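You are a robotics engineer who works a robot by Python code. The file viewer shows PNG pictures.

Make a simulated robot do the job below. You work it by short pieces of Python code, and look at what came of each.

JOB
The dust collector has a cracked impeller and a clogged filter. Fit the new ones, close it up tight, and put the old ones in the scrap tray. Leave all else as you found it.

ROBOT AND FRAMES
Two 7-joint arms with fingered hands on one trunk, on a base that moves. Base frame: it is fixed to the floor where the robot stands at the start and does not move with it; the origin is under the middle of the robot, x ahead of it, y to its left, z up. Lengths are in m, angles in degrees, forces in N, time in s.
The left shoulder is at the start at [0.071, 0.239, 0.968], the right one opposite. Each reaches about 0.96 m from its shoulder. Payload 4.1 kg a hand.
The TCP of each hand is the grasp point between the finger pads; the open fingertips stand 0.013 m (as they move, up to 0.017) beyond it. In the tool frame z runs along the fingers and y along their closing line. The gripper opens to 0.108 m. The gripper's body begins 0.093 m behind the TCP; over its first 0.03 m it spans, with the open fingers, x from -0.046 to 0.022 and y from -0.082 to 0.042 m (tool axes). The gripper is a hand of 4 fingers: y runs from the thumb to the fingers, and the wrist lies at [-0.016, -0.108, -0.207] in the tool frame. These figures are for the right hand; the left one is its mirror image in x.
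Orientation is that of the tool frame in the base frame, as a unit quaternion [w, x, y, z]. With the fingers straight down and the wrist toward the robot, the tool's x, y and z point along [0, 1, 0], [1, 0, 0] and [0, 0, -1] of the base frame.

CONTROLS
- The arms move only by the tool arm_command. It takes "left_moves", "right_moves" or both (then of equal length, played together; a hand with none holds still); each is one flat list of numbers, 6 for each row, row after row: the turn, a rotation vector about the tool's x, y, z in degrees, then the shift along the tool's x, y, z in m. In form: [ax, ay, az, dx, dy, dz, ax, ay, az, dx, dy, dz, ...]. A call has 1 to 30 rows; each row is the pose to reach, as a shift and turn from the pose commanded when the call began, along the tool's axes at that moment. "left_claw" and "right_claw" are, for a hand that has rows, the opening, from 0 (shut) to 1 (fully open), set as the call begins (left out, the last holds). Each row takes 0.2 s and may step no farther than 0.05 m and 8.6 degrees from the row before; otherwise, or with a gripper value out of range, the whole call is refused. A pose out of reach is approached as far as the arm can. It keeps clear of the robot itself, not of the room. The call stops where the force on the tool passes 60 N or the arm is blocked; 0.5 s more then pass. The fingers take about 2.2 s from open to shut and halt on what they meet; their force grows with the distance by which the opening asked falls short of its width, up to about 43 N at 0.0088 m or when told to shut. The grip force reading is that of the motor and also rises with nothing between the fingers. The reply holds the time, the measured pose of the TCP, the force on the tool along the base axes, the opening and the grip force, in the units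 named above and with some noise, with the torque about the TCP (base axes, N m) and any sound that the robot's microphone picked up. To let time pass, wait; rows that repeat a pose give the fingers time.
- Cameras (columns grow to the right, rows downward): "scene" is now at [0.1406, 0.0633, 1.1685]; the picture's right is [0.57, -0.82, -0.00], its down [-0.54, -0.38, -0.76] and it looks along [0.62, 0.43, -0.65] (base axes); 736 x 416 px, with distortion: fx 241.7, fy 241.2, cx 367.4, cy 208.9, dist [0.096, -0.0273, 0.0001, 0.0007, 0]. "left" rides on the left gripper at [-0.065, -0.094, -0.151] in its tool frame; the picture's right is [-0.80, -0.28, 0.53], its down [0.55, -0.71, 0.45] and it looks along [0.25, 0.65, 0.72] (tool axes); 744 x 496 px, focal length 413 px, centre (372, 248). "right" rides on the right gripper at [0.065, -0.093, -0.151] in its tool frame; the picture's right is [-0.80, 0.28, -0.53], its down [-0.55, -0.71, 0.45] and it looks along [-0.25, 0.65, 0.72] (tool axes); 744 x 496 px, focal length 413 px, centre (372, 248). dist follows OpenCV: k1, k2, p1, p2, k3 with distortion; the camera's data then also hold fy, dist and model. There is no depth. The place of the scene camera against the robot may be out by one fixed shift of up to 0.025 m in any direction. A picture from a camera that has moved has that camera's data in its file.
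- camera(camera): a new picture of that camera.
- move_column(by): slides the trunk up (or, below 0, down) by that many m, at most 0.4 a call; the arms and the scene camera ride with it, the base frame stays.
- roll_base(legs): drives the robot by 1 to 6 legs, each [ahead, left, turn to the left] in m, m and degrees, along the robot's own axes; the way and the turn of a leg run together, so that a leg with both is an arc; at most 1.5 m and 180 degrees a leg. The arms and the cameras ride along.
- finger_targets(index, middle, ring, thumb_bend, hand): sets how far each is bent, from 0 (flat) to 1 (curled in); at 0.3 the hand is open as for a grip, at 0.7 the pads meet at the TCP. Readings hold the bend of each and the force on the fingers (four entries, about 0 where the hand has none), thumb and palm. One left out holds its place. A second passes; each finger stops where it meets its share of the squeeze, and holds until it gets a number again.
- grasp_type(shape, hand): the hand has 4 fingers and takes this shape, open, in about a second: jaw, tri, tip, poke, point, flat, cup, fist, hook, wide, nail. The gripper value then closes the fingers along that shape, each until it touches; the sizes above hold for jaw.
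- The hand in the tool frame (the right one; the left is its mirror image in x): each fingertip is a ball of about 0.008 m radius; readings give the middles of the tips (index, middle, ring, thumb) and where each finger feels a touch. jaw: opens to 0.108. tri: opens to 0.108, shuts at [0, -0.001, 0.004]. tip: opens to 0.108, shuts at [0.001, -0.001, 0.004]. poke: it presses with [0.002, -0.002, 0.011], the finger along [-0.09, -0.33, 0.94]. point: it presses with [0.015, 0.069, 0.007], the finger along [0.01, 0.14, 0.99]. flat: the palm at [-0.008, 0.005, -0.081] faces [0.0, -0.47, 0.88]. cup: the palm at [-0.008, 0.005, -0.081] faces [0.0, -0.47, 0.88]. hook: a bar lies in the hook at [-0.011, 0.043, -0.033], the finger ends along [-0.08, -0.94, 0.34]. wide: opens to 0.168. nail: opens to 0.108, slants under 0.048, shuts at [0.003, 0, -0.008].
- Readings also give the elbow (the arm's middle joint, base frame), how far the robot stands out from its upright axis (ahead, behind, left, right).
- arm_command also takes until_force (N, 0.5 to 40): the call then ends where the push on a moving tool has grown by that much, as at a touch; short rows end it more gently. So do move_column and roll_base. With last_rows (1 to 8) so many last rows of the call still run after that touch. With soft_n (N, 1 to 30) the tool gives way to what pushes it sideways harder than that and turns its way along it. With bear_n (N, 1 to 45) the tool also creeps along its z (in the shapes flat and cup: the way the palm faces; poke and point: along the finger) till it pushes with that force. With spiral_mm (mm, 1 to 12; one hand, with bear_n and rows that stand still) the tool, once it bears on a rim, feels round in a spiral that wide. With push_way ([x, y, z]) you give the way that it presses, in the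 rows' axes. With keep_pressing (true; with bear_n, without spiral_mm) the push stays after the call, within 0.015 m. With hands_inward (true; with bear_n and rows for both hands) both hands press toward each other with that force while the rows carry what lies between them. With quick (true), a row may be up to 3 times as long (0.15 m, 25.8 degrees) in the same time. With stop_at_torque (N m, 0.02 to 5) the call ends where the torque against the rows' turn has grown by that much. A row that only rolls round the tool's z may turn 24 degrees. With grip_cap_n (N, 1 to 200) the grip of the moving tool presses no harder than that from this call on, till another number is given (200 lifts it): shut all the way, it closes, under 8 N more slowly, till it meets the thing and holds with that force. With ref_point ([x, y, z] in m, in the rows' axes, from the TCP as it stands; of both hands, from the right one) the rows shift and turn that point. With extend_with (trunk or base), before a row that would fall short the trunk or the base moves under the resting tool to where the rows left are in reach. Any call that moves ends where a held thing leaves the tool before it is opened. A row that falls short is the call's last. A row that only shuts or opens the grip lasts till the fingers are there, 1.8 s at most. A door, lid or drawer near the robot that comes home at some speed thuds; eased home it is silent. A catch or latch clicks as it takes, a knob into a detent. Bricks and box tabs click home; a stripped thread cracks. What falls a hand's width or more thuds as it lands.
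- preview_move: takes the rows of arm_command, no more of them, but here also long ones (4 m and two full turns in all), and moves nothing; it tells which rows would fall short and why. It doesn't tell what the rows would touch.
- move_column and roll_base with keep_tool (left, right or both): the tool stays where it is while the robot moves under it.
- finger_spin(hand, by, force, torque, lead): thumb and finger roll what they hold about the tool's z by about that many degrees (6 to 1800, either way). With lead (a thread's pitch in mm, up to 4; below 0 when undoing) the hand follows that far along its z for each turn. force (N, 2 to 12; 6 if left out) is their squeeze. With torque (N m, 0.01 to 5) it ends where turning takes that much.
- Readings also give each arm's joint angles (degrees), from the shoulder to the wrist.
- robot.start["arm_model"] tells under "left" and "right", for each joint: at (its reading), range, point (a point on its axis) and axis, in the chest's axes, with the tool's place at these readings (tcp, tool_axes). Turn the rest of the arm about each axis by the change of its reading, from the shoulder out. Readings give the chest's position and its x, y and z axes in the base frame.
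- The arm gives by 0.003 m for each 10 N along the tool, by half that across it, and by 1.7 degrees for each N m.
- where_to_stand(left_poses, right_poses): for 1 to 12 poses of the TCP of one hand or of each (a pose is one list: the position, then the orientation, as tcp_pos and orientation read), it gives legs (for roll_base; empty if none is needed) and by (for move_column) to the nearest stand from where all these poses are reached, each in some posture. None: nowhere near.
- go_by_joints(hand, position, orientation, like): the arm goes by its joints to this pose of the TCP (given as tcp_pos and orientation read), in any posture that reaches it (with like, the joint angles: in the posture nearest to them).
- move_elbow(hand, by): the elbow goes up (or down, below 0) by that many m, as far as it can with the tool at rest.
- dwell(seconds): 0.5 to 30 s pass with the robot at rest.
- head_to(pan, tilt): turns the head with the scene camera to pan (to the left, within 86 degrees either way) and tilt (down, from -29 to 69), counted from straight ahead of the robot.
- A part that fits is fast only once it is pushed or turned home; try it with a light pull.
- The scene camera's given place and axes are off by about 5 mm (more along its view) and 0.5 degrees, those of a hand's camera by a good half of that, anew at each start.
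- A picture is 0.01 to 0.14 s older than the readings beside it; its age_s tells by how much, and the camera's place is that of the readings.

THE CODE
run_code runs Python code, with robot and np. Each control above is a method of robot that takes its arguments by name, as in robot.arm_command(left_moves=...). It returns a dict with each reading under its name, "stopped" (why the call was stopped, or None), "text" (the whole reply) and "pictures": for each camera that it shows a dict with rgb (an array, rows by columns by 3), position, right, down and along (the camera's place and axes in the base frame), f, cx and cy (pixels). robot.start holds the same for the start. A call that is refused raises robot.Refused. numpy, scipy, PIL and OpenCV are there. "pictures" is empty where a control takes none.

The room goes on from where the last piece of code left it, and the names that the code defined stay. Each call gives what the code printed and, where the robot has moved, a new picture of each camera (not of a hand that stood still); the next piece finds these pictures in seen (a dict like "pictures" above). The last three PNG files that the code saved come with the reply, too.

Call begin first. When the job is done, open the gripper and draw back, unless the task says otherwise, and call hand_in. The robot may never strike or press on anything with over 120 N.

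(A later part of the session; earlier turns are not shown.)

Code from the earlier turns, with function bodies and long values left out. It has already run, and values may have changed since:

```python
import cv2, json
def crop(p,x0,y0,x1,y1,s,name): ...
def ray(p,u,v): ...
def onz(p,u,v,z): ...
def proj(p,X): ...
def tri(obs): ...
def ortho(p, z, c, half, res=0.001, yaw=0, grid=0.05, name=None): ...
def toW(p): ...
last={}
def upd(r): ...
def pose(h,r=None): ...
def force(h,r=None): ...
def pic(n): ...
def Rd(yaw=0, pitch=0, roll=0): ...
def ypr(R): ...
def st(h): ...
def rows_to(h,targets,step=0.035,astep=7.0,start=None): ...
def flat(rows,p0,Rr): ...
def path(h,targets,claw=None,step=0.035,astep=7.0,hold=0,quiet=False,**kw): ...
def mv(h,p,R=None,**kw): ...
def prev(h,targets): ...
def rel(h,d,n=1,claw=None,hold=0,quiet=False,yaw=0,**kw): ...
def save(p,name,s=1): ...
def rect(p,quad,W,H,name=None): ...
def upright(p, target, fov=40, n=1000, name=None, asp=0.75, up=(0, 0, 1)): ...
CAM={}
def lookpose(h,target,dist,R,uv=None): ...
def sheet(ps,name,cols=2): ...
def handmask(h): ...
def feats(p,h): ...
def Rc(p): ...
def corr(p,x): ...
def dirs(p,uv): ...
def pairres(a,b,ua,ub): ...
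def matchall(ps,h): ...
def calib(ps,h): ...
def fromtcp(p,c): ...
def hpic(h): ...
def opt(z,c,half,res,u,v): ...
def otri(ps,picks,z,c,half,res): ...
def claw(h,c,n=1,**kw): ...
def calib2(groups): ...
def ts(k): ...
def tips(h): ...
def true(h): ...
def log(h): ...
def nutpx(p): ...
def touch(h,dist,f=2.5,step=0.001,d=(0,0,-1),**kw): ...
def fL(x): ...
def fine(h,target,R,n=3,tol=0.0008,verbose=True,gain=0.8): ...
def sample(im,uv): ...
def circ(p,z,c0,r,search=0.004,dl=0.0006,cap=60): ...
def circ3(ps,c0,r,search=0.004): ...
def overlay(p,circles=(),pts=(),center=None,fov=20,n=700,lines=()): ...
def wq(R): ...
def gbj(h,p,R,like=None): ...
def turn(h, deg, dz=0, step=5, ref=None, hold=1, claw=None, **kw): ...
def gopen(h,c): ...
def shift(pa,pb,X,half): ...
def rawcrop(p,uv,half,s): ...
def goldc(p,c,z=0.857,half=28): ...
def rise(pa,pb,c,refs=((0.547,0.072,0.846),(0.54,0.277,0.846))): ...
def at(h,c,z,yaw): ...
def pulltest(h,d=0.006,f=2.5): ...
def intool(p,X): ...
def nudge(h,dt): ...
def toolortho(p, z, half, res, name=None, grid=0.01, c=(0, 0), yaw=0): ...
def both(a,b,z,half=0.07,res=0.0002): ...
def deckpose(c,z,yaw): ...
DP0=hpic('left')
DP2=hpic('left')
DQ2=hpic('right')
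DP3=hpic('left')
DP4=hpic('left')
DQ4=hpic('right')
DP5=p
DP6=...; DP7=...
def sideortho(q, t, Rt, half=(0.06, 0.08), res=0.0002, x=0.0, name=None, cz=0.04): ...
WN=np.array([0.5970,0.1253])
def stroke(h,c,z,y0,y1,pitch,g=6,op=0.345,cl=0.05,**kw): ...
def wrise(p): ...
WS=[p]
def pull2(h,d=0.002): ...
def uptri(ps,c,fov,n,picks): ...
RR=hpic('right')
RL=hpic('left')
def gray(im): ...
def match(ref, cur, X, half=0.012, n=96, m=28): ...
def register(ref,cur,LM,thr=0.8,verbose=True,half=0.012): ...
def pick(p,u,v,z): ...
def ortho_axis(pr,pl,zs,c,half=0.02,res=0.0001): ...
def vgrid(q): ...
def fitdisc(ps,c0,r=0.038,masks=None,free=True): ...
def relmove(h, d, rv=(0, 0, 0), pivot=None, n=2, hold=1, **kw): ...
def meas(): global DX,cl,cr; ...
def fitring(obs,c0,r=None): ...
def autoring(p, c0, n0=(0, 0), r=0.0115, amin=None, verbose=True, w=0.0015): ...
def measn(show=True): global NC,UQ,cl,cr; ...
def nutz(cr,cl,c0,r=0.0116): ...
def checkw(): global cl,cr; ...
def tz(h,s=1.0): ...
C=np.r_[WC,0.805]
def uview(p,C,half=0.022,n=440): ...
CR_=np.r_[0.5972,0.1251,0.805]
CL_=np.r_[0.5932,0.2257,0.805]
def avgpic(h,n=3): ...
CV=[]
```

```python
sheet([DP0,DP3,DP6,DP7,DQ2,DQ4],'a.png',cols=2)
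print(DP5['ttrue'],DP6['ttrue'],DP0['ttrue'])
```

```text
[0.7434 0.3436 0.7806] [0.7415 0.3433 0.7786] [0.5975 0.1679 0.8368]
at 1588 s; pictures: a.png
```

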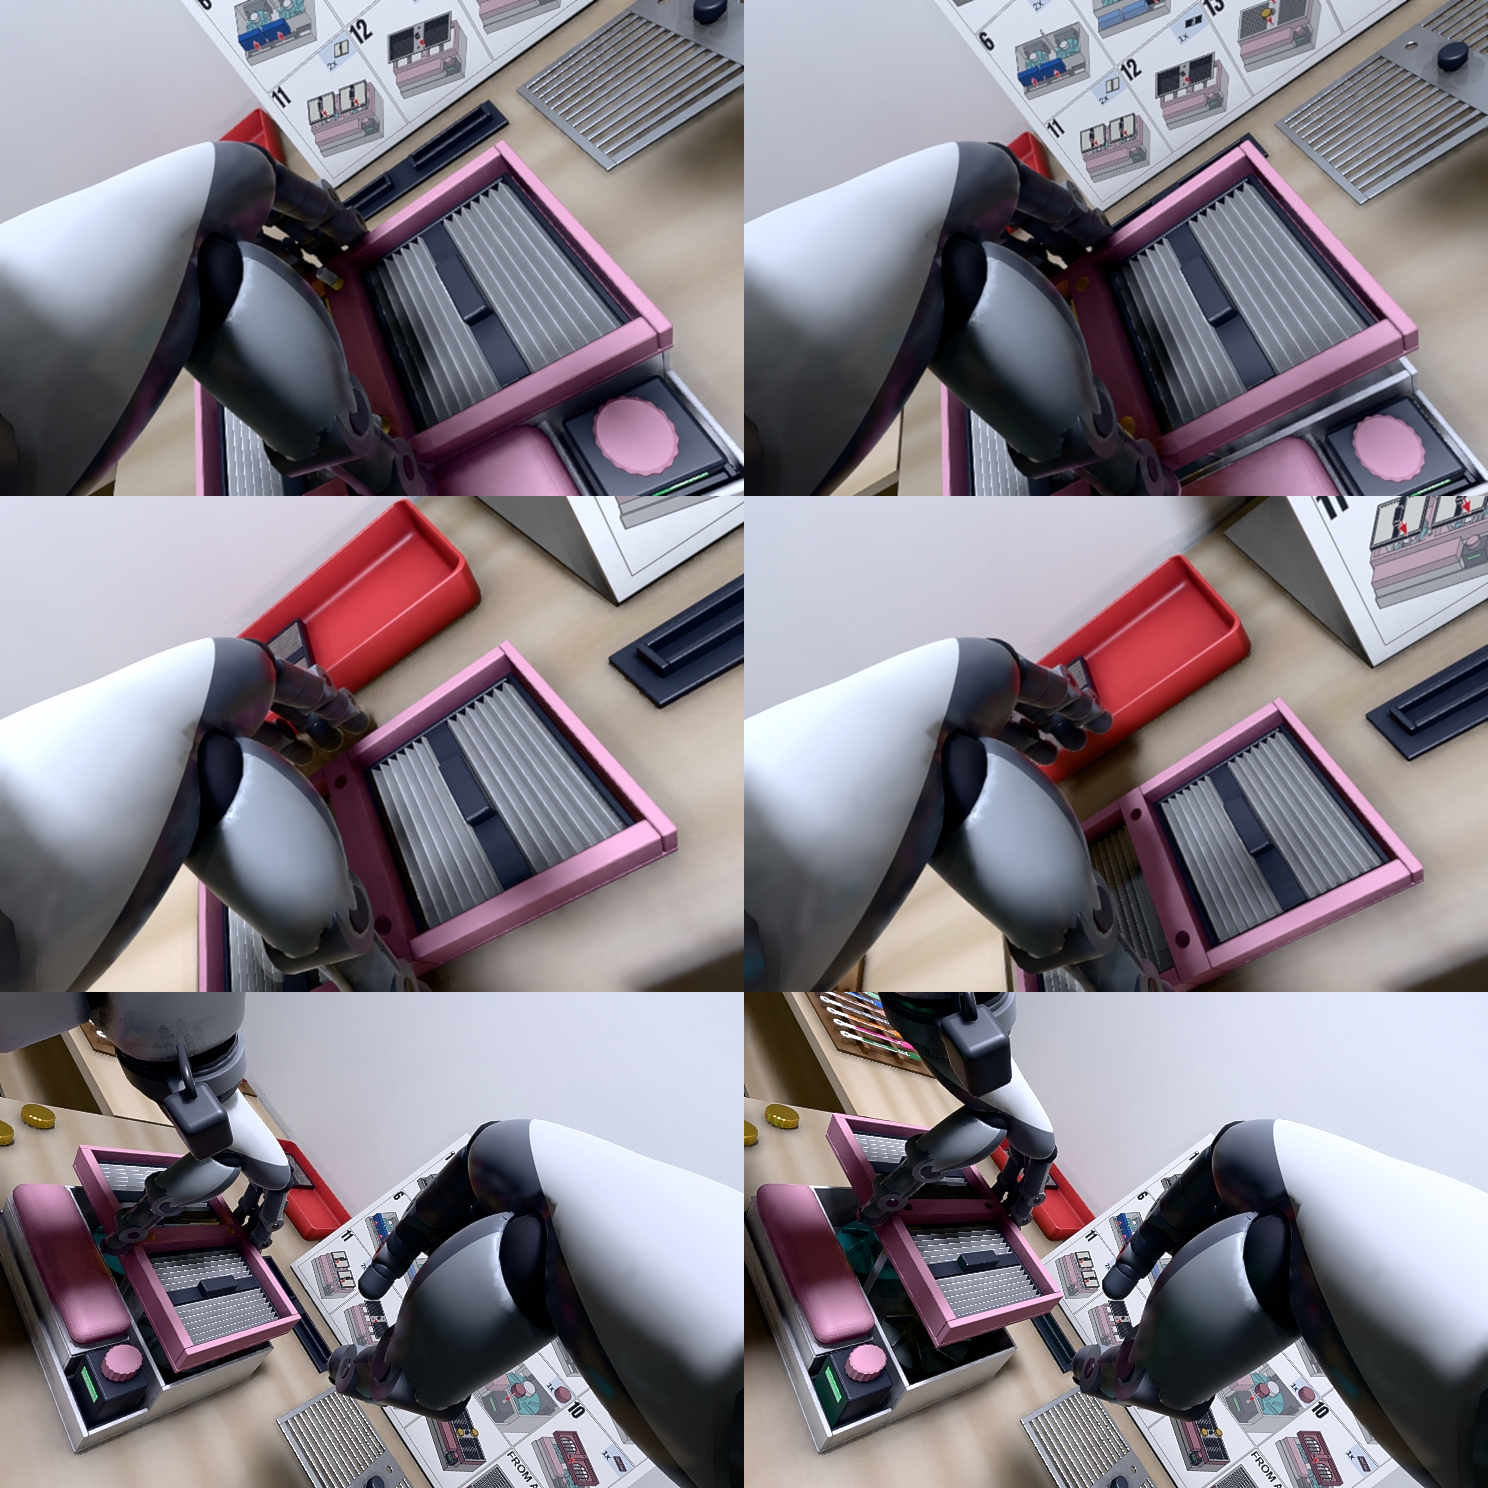

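```python
Rr=Rd(88,30); t=lookpose('right',(0.595,0.175,0.85),0.36,Rr,(190,290)); print(t,t+Rr@CAM['right'][0])
mv('right',(0.58,-0.02,0.95),Rd(30,25),step=0.025,astep=6)
prev('right',[(t,Rr)])
OBSR=(t,Rr)
```

```text
[0.6697 0.0358 0.9745] [ 0.6006 -0.1185  1.0584]
right t 1590.2 p [ 0.5807 -0.0204  0.9492] ypr [30.5 25.3 -0.2] F [ 0.1 -0.  -0.2] T [0.01 0.02 0.  ] w 0.0338 gf 0.0 ff [0.0, 0.0, 0.0, 0.0, 0.0, 0.0] stop None
every row is in reach
right fingertips at the last pose, as now bent (base frame): [[0.591, 0.323, 0.985], [0.619, 0.277, 1.018], [0.638, 0.277, 1.024], [0.609, 0.282, 0.96]]
at 1590 s; pictures: scene, right
```

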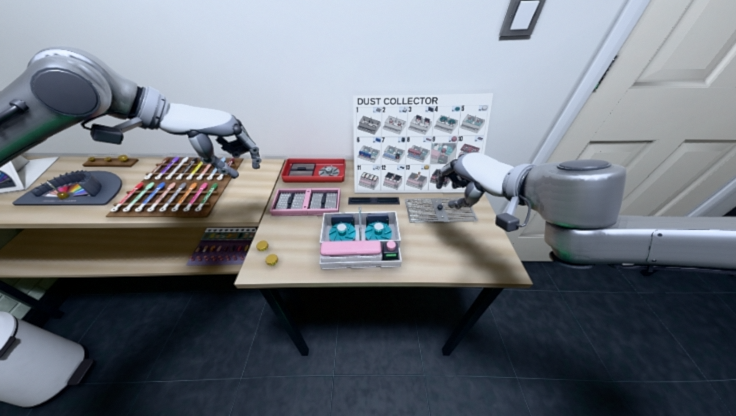

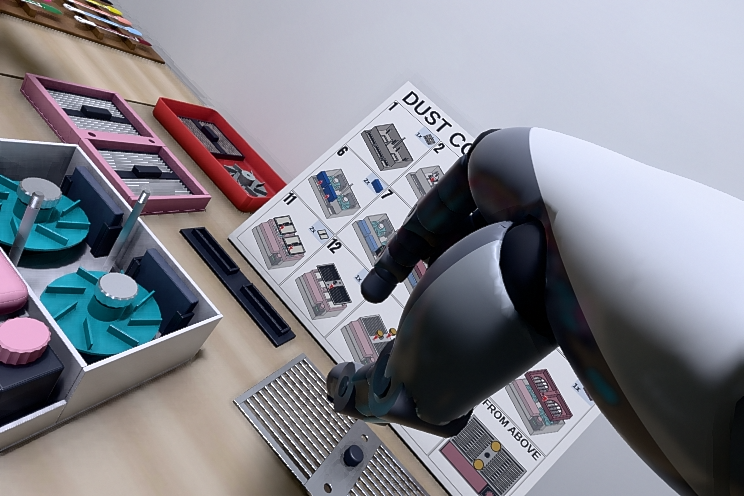

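```python
mv('right',*OBSR,step=0.025,astep=6); print(last['right_joint angles'])
upd(robot.grasp_type(shape='wide',hand='left')); claw('left',0.72,n=2,grip_cap_n=200)
mv('left',(0.60,0.30,0.98),Rd(2),step=0.025,astep=6); print(last['left_joint angles'])
mv('left',(0.597,0.167,0.93),Rd(2),step=0.025)
mv('left',(0.597,0.167,0.89),Rd(2),step=0.01)
fine('left',(0.597,0.167,0.885),Rd(2),n=2)
SL=avgpic('left'); SR=avgpic('right'); print(last['left_fingertips'],last['left_joint angles'])
save(np.hstack([SL['rgb'],SR['rgb']]),'a.png',1.2)
```

```text
right t 1592.7 p [0.6701 0.0371 0.9754] ypr [87.4 30.   0.3] F [-0.7  1.2 -0.2] T [-0.02  0.05 -0.02] w 0.0338 gf 0.0 ff [0.1, 0.0, 0.0, 0.0, 0.0, 0.1] stop None
[89.4, 60.1, -111.1, 83.4, 13.6, 48.6, 67.3]
left t 1598.6 p [0.6011 0.3043 0.9798] ypr [ 2.  -0.1 -0.1] F [0.3 0.1 0.4] T [ 0.02  0.   -0.02] w 0.1206 gf 0.1 ff [0.0, 0.0, 0.0, 0.0, 0.1, 0.0] stop None
[58.7, 50.3, -47.4, 130.6, 46.9, -102.5, 78.1]
left t 1600.4 p [0.5955 0.165  0.9289] ypr [ 2.  -0.1 -0.1] F [0.4 0.4 0.2] T [-0.01  0.02 -0.01] w 0.1206 gf 0.1 ff [0.0, 0.1, 0.0, 0.0, 0.1, 0.1] stop None
left t 1602.4 p [0.5981 0.1677 0.8919] ypr [ 2.  -0.1 -0.1] F [ 0.5 -0.2 -1.5] T [-0.05  0.02  0.  ] w 0.1206 gf 0.1 ff [0.1, 0.0, 0.1, 0.0, 0.0, 0.1] stop None
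left true [0.5973 0.1672 0.8847] err mm [-0.3 -0.2  0.3] ypr [ 2.  -0.1  0. ] F [ 0.4 -0.2 -0.4] it 1
[[-0.009, 0.0679, 0.0005], [0.0105, 0.0675, 0.0004], [0.0278, 0.0691, -0.003], [0.0078, -0.0672, -0.0023]] [62.5, 33.0, -66.1, 120.2, 34.0, -100.6, 89.9]
at 1603 s; pictures: scene, right, left, a.png
```

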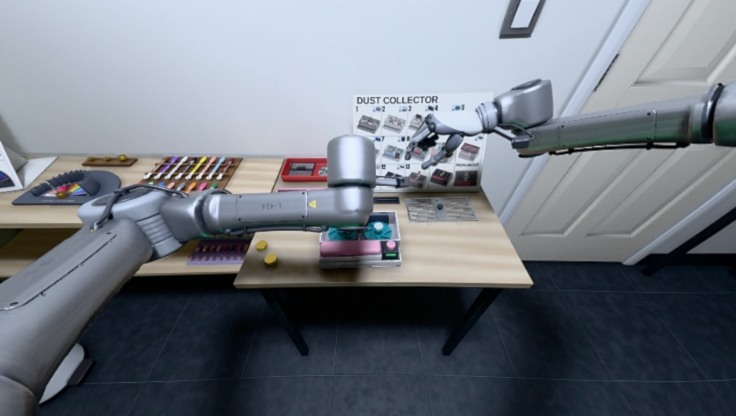

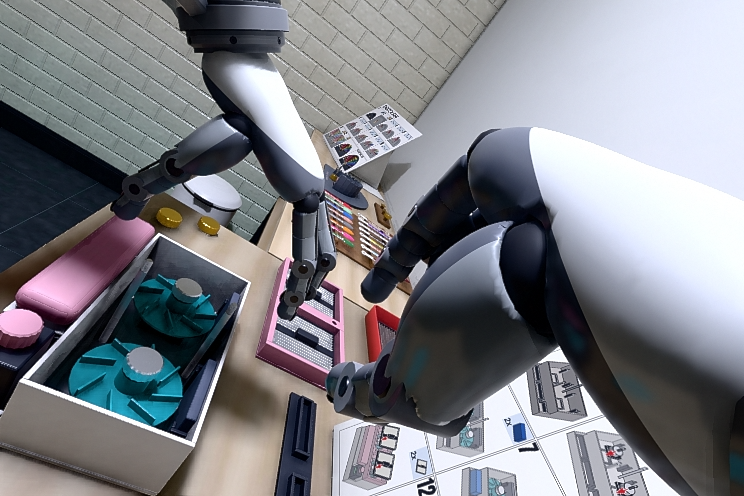

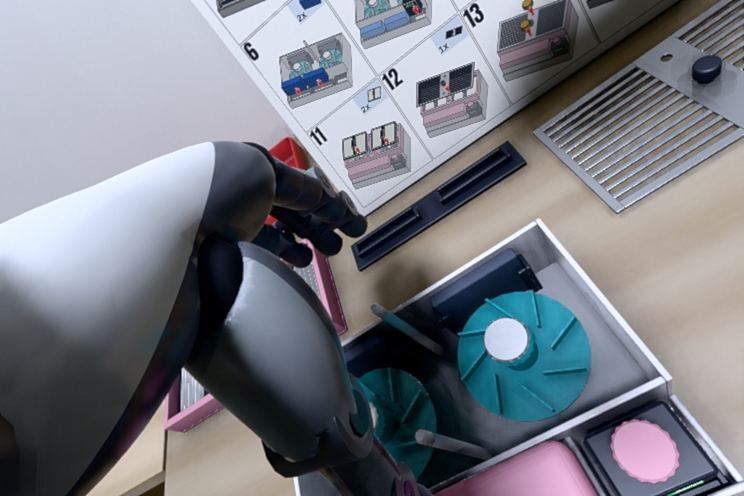

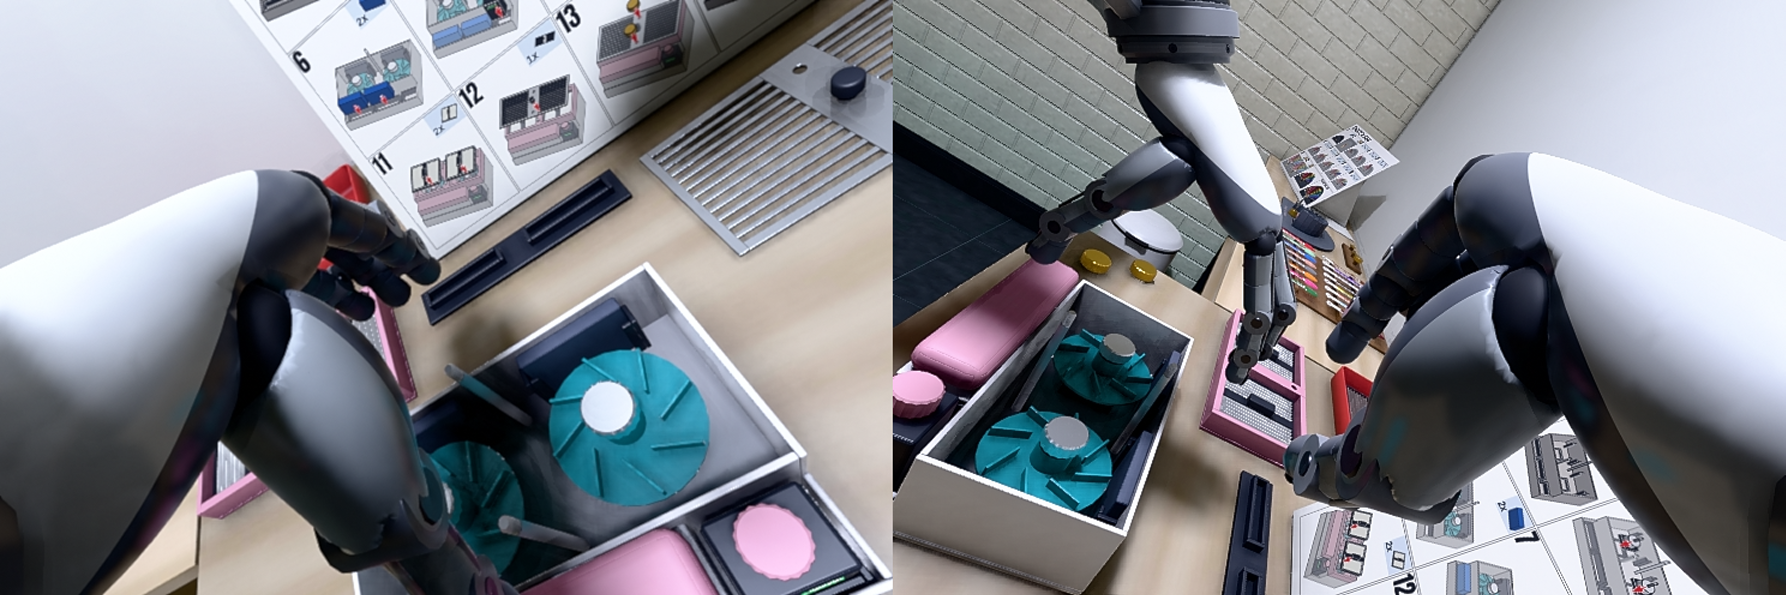

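```python
SF0=np.array([0.631,0.177,0.855]); SN0=np.array([0.559,0.174,0.855])
def uv_(p,C,half=0.012,n=400):
    d=np.linalg.norm(C-p['position']); return upright(p,C,2*np.degrees(np.arctan(half/d)),n,asp=1)
def gam(im,g=0.6): return (255*(im/255.)**g).astype(np.uint8)
ZQ=[uv_(p,C) for C in (SF0,SN0) for p in (SL,SR)]
ZR=[uv_(p,C) for C in (SF0,SN0) for p in (RL,RR)]
sheet([gam(q['rgb']) for q in ZQ+ZR],'a.png',cols=4)
```

```text
at 1603 s; pictures: a.png
```

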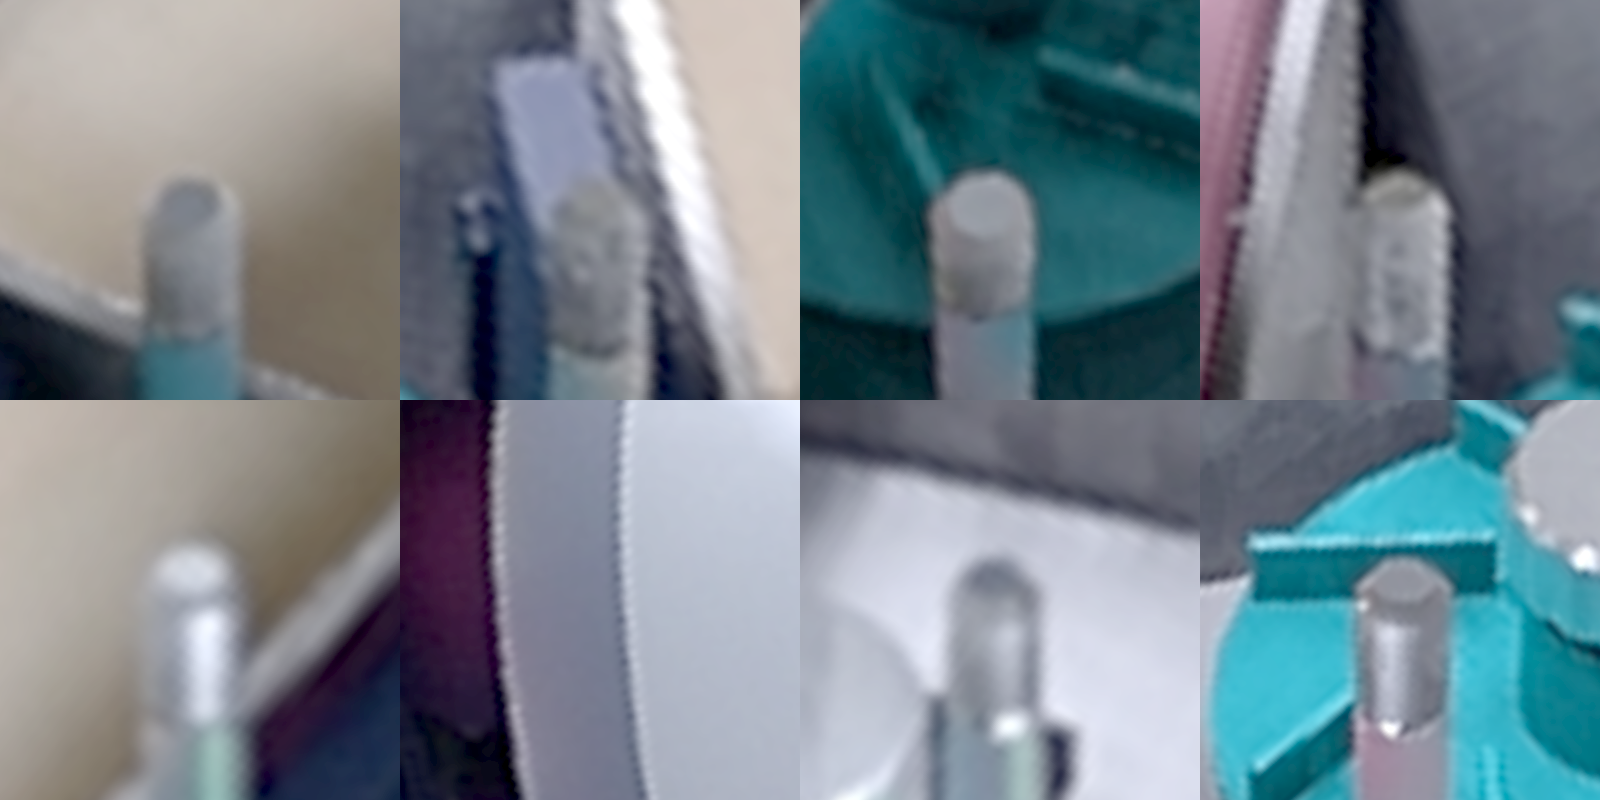

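```python
SF,e=tri([(ZQ[0],191,204),(ZQ[1],197,198)]); SN_,e2=tri([(ZQ[2],183,207),(ZQ[3],200,190)]); print(SF,e,SN_,e2,np.linalg.norm(SF-SN_))
path('left',[((0.60,0.17,0.93),Rd(2)),((0.742,0.3435,0.92),Rd(2)),((0.742,0.3435,0.85),Rd(2))],step=0.025)
a=fine('left',(0.742,0.3445,0.829),Rd(2),n=2); print(last['left_joint angles'])
sheet([DP7,a],'a.png')
save(np.hstack([ortho(q,0.785,(0.742,0.352),(0.08,0.13),0.0003,grid=0.02) for q in (DP7,a)]),'b.png')
```

```text
[0.6308 0.1775 0.8547] [0.0001, 0.0001] [0.5584 0.1745 0.855 ] [0.0006, 0.0006] 0.07242193581299003
left t 1606.3 p [0.7412 0.3451 0.8486] ypr [2.  0.3 0.2] F [ 0.9 -0.2 -0.4] T [ 0.01 -0.01 -0.01] w 0.1206 gf 0.1 ff [0.0, 0.1, 0.0, 0.1, 0.1, 0.1] stop None
left true [0.7421 0.3444 0.8292] err mm [-0.1  0.1 -0.2] ypr [1.9 0.2 0.1] F [ 0.3 -0.3 -0.4] it 1
[55.6, 46.0, -60.3, 97.8, 36.6, -71.9, 66.2]
at 1607 s; pictures: scene, left, a.png, b.png
```

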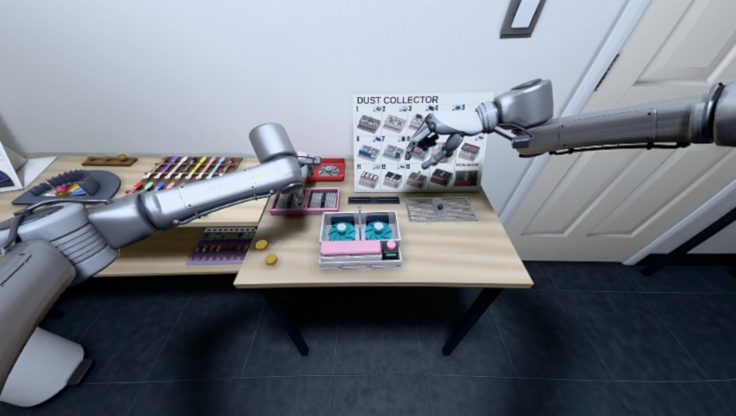

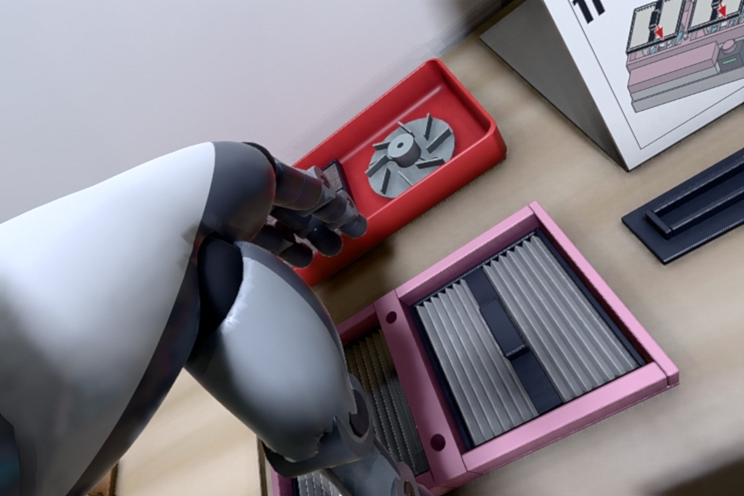

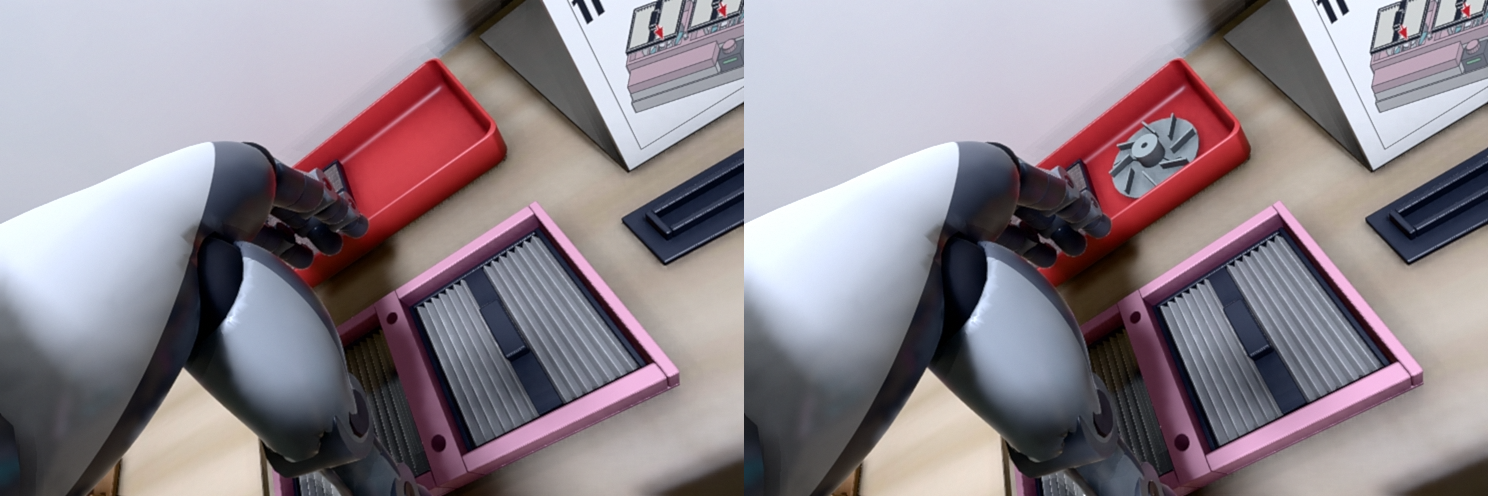

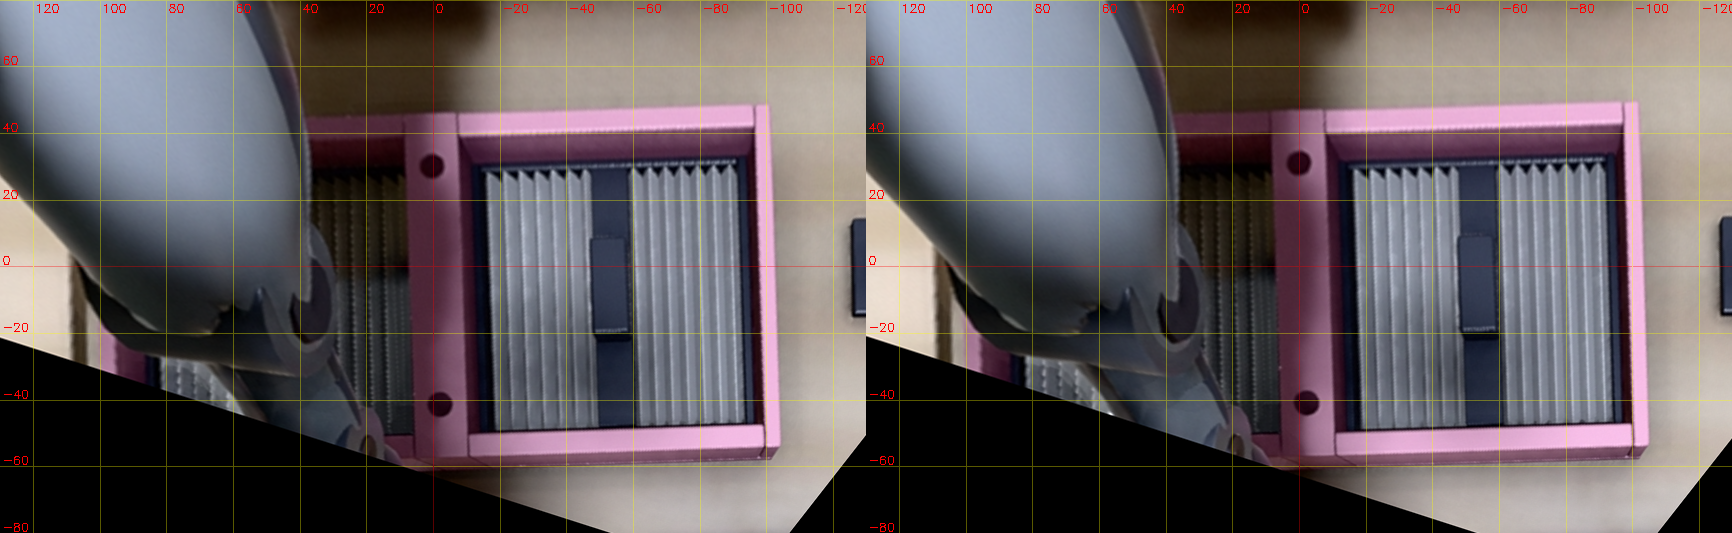

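```python
DB=a
rel('left',(-0.001,-0.001,-0.04),n=16,until_force=3)
fine('left',(0.7408,0.3432,0.7815),Rd(2),n=3)
claw('left',0.45,n=4,grip_cap_n=14); st('left'); print(last['left_fingertips'],last['left_touch'])
DG0=hpic('left'); print(DG0['ttrue'])
sheet([DP0,DG0],'a.png')
```

```text
left t 1610.7 p [0.7428 0.343  0.7897] ypr [2.  0.3 0.2] F [-0.3  0.3  1. ] T [ 0.01 -0.01  0.01] w 0.1206 gf 0.0 ff [0.0, 0.1, 0.0, 0.0, 0.0, 0.0] stop None
left true [0.742  0.3432 0.7825] err mm [-1.2  0.  -1. ] ypr [ 2.   0.2 -0.1] F [-0.1  0.   0.8] it 3
left t 1614.5 p [0.7404 0.3444 0.7831] ypr [2.  0.  0.2] F [0.6 0.4 2.4] T [ 0.01  0.16 -0.05] w 0.1038 gf 14.1 ff [7.0, 4.3, 2.6, 0.0, 13.5, 0.0] stop None
[[-0.0078, 0.0562, 0.0046], [0.0092, 0.0564, 0.0041], [0.0272, 0.0566, 0.0005], [0.0065, -0.0586, 0.0023]] [[-0.0091, 0.0511, -0.0011], [0.0103, 0.0508, 0.0048], [0.0263, 0.0515, -0.0008], [0.0068, -0.053, 0.0001]]
[0.7409 0.3433 0.785 ]
at 1614 s; pictures: scene, left, a.png
```

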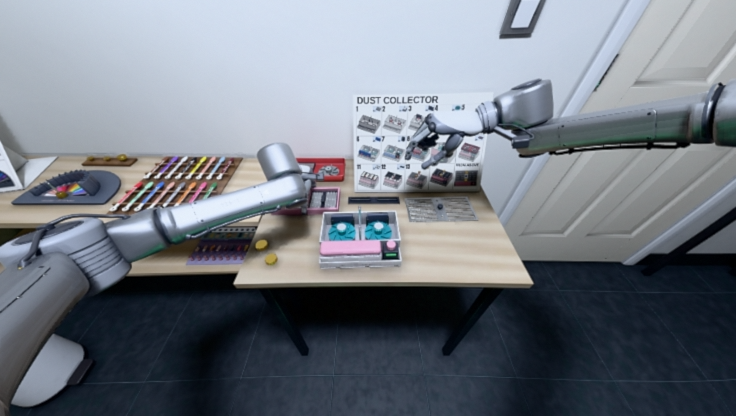

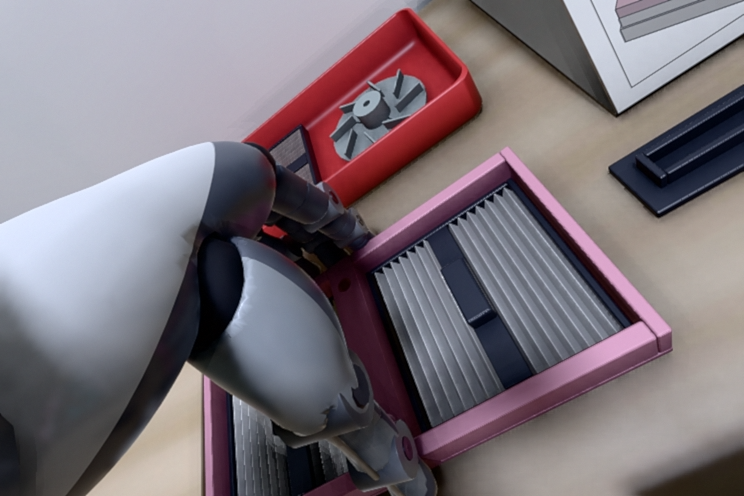

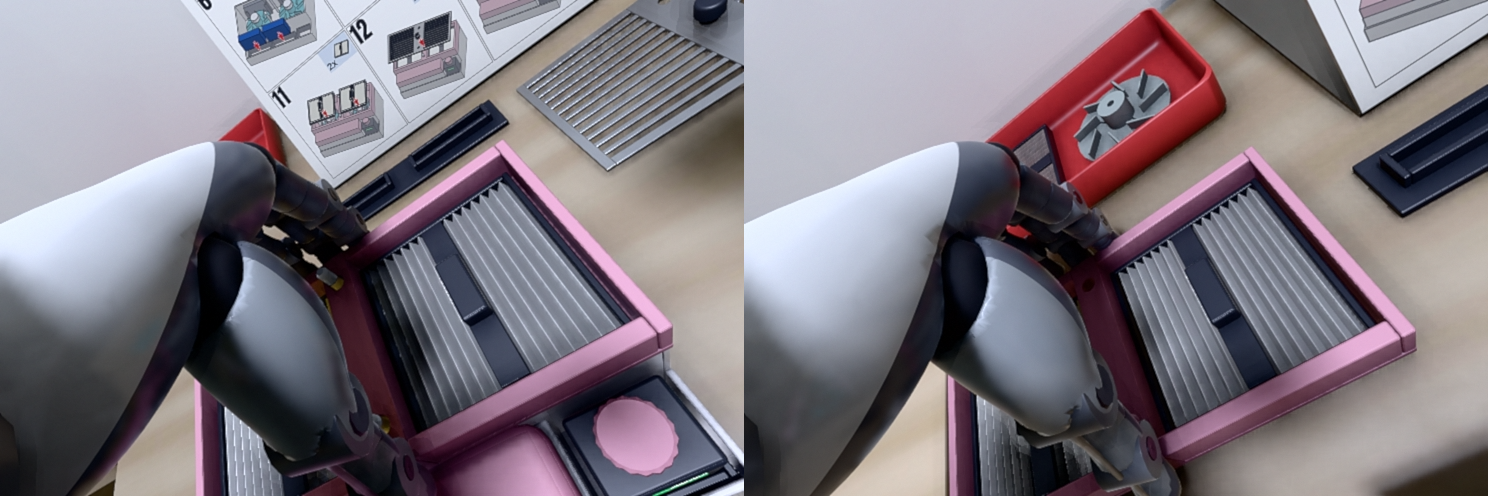

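```python
claw('left',0.68,n=3); 
relmove('left',(0,0.0005,-0.0022),n=2)
claw('left',0.45,n=4,grip_cap_n=14); st('left'); print(last['left_fingertips'],last['left_touch'])
DG0=hpic('left'); print(DG0['ttrue'])
rel('left',(0,0,0.015),n=8,hold=2)
DG1=hpic('left'); print(DG1['ttrue'],last['left_touch'])
sheet([DP0,DG0,DP3,DG1],'a.png')
```

```text
left t 1618.6 p [0.7412 0.3435 0.7823] ypr [ 2.  -0.1  0.1] F [ 0.1 -0.3  1.7] T [0.04 0.11 0.  ] w 0.1018 gf 13.9 ff [8.4, 4.9, 1.0, 0.0, 14.5, 0.0] stop None
[[-0.0093, 0.0556, 0.0044], [0.0096, 0.0569, 0.0044], [0.0274, 0.0565, -0.0007], [0.0074, -0.0608, 0.0018]] [[-0.009, 0.0502, 0.0017], [0.0089, 0.0494, 0.0039], [0.0266, 0.0509, 0.0002], [0.0071, -0.0537, -0.0031]]
[0.7416 0.3441 0.7815]
left t 1621.1 p [0.7413 0.3445 0.7943] ypr [2.  0.2 0.1] F [ 0.8 -1.  -1.3] T [ 0.01 -0.03  0.02] w 0.1014 gf 13.9 ff [8.3, 5.0, 1.4, 0.0, 14.2, 0.0] stop None
[0.7406 0.3443 0.7941] [[-0.0092, 0.0503, 0.0015], [0.0102, 0.0504, 0.0032], [0.0276, 0.0501, -0.0004], [0.0066, -0.0537, -0.0022]]
at 1621 s; pictures: scene, left, a.png
```

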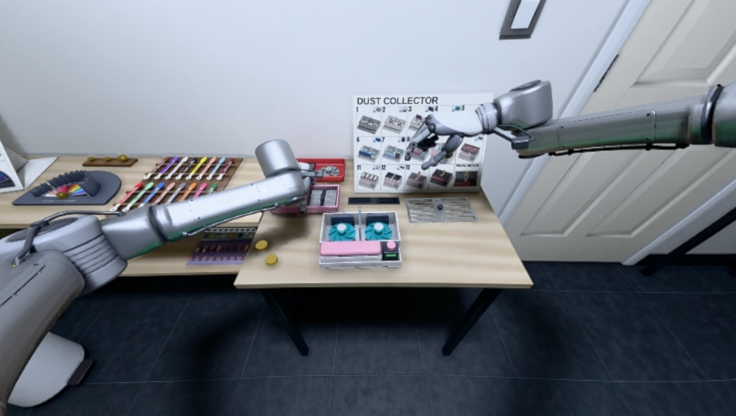

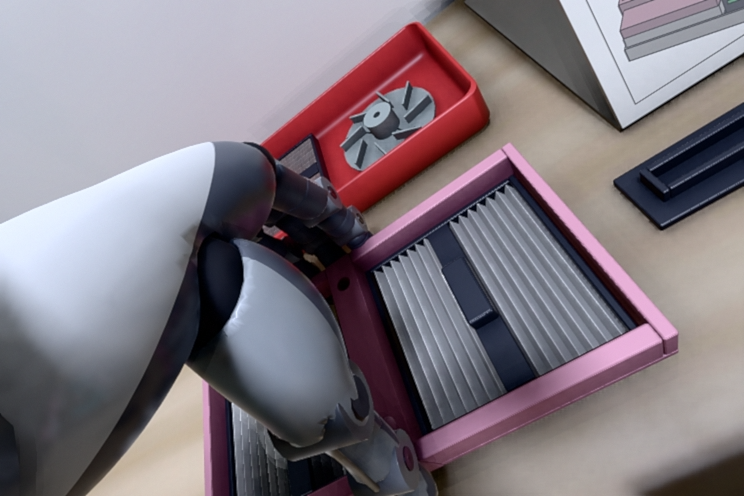

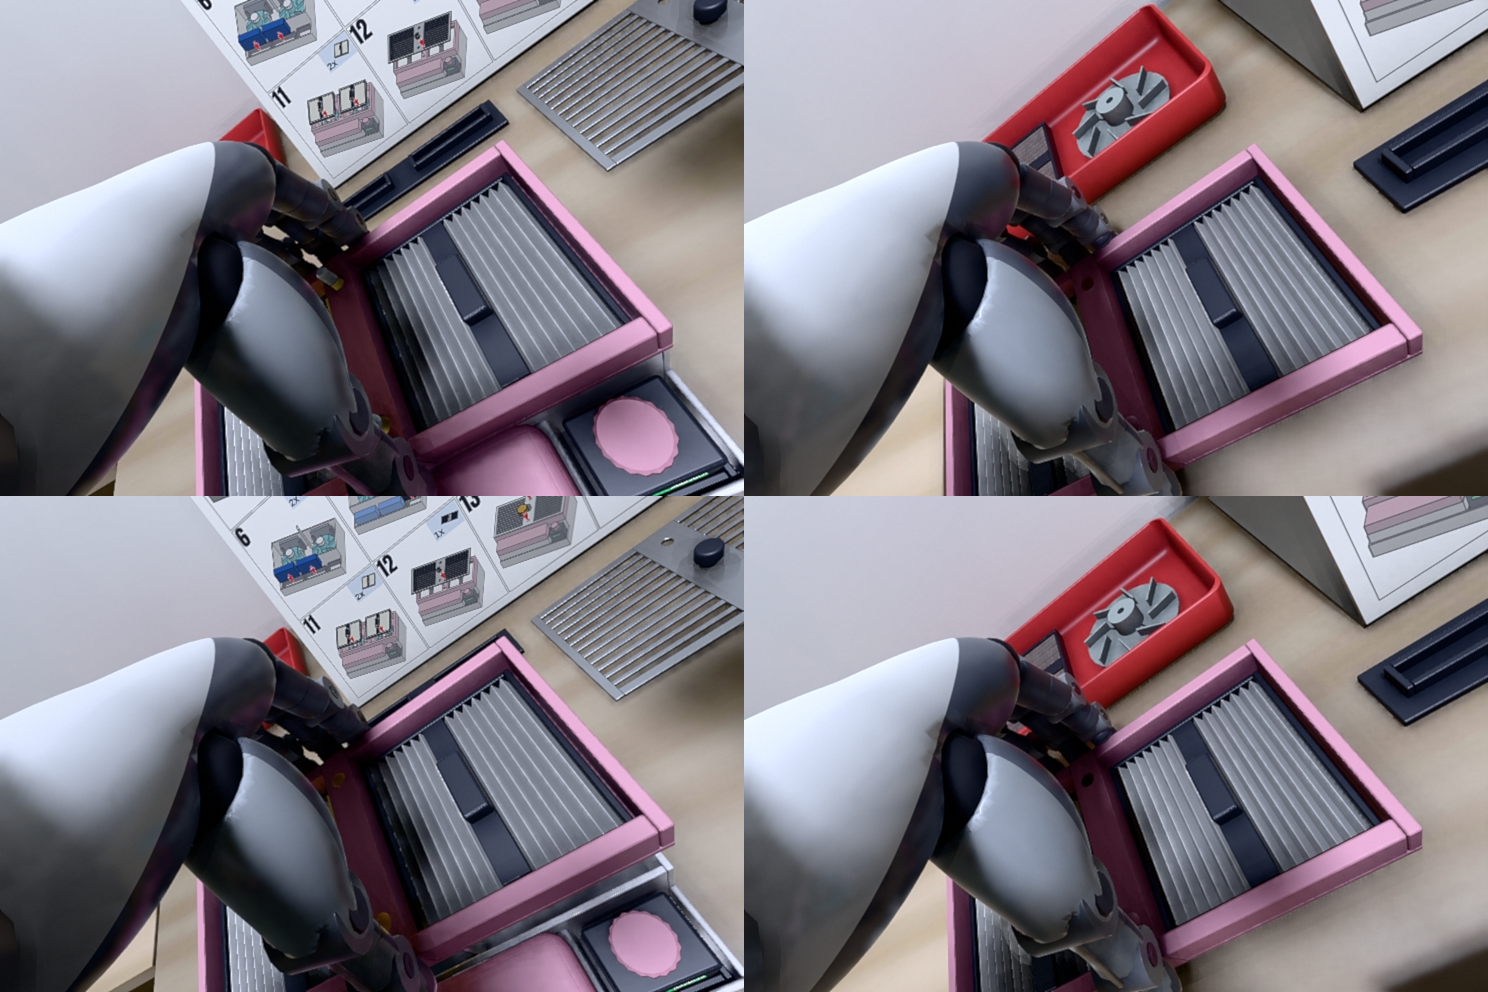

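```python
ims=[]
for q in (DP0,DP2,DP3,DP4,DP5,DG1):
    ims.append(np.vstack([gam(rawcrop(q,(338,282),36,4),0.7),gam(rawcrop(q,(385,424),36,4),0.7)]))
save(np.hstack(ims),'a.png')
```

```text
at 1621 s; pictures: a.png
```

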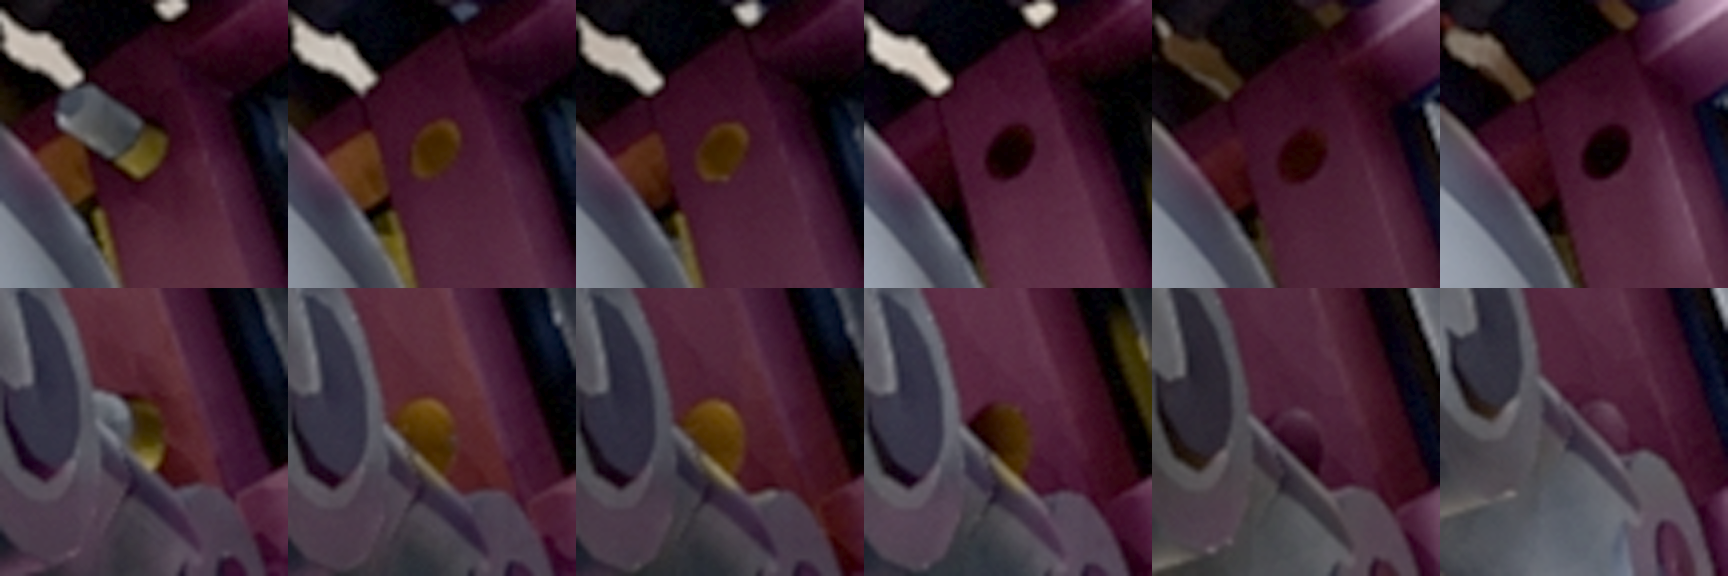

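```python
p,R=pose('left')
path('left',[(np.r_[p[:2],0.90],Rd(2)),((0.597,0.169,0.90),Rd(2))],step=0.014,hold=1)
a=fine('left',(0.597,0.169,0.886),Rd(2),n=2); print(last['left_touch'],last['left_joint angles'])
DH=avgpic('left'); DHR=avgpic('right')
save(np.hstack([DH['rgb'],DHR['rgb']]),'a.png',1.2)
save(np.hstack([cv2.resize(SL['rgb'][:,300:],None,fx=2,fy=2,interpolation=cv2.INTER_CUBIC),cv2.resize(SR['rgb'][:,:400],None,fx=2,fy=2,interpolation=cv2.INTER_CUBIC)]),'b.png')
```

```text
left t 1626.8 p [0.5991 0.1683 0.9007] ypr [ 2.1 -0.2  0.1] F [-0.2 -0.5 -1.8] T [-0.01 -0.01  0.  ] w 0.1014 gf 13.6 ff [8.2, 4.9, 1.3, 0.0, 13.8, 0.0] stop None
left true [0.5974 0.1687 0.8858] err mm [-0.4  0.3  0.2] ypr [ 2.1 -0.2  0. ] F [-1.2  0.4 -1.7] it 2
[[-0.0087, 0.0504, 0.0016], [0.0105, 0.0504, 0.0037], [0.0277, 0.0503, 0.0011], [0.0069, -0.0544, -0.0015]] [61.3, 32.6, -64.8, 120.3, 33.4, -101.5, 88.6]
at 1629 s; pictures: scene, left, a.png, b.png
```

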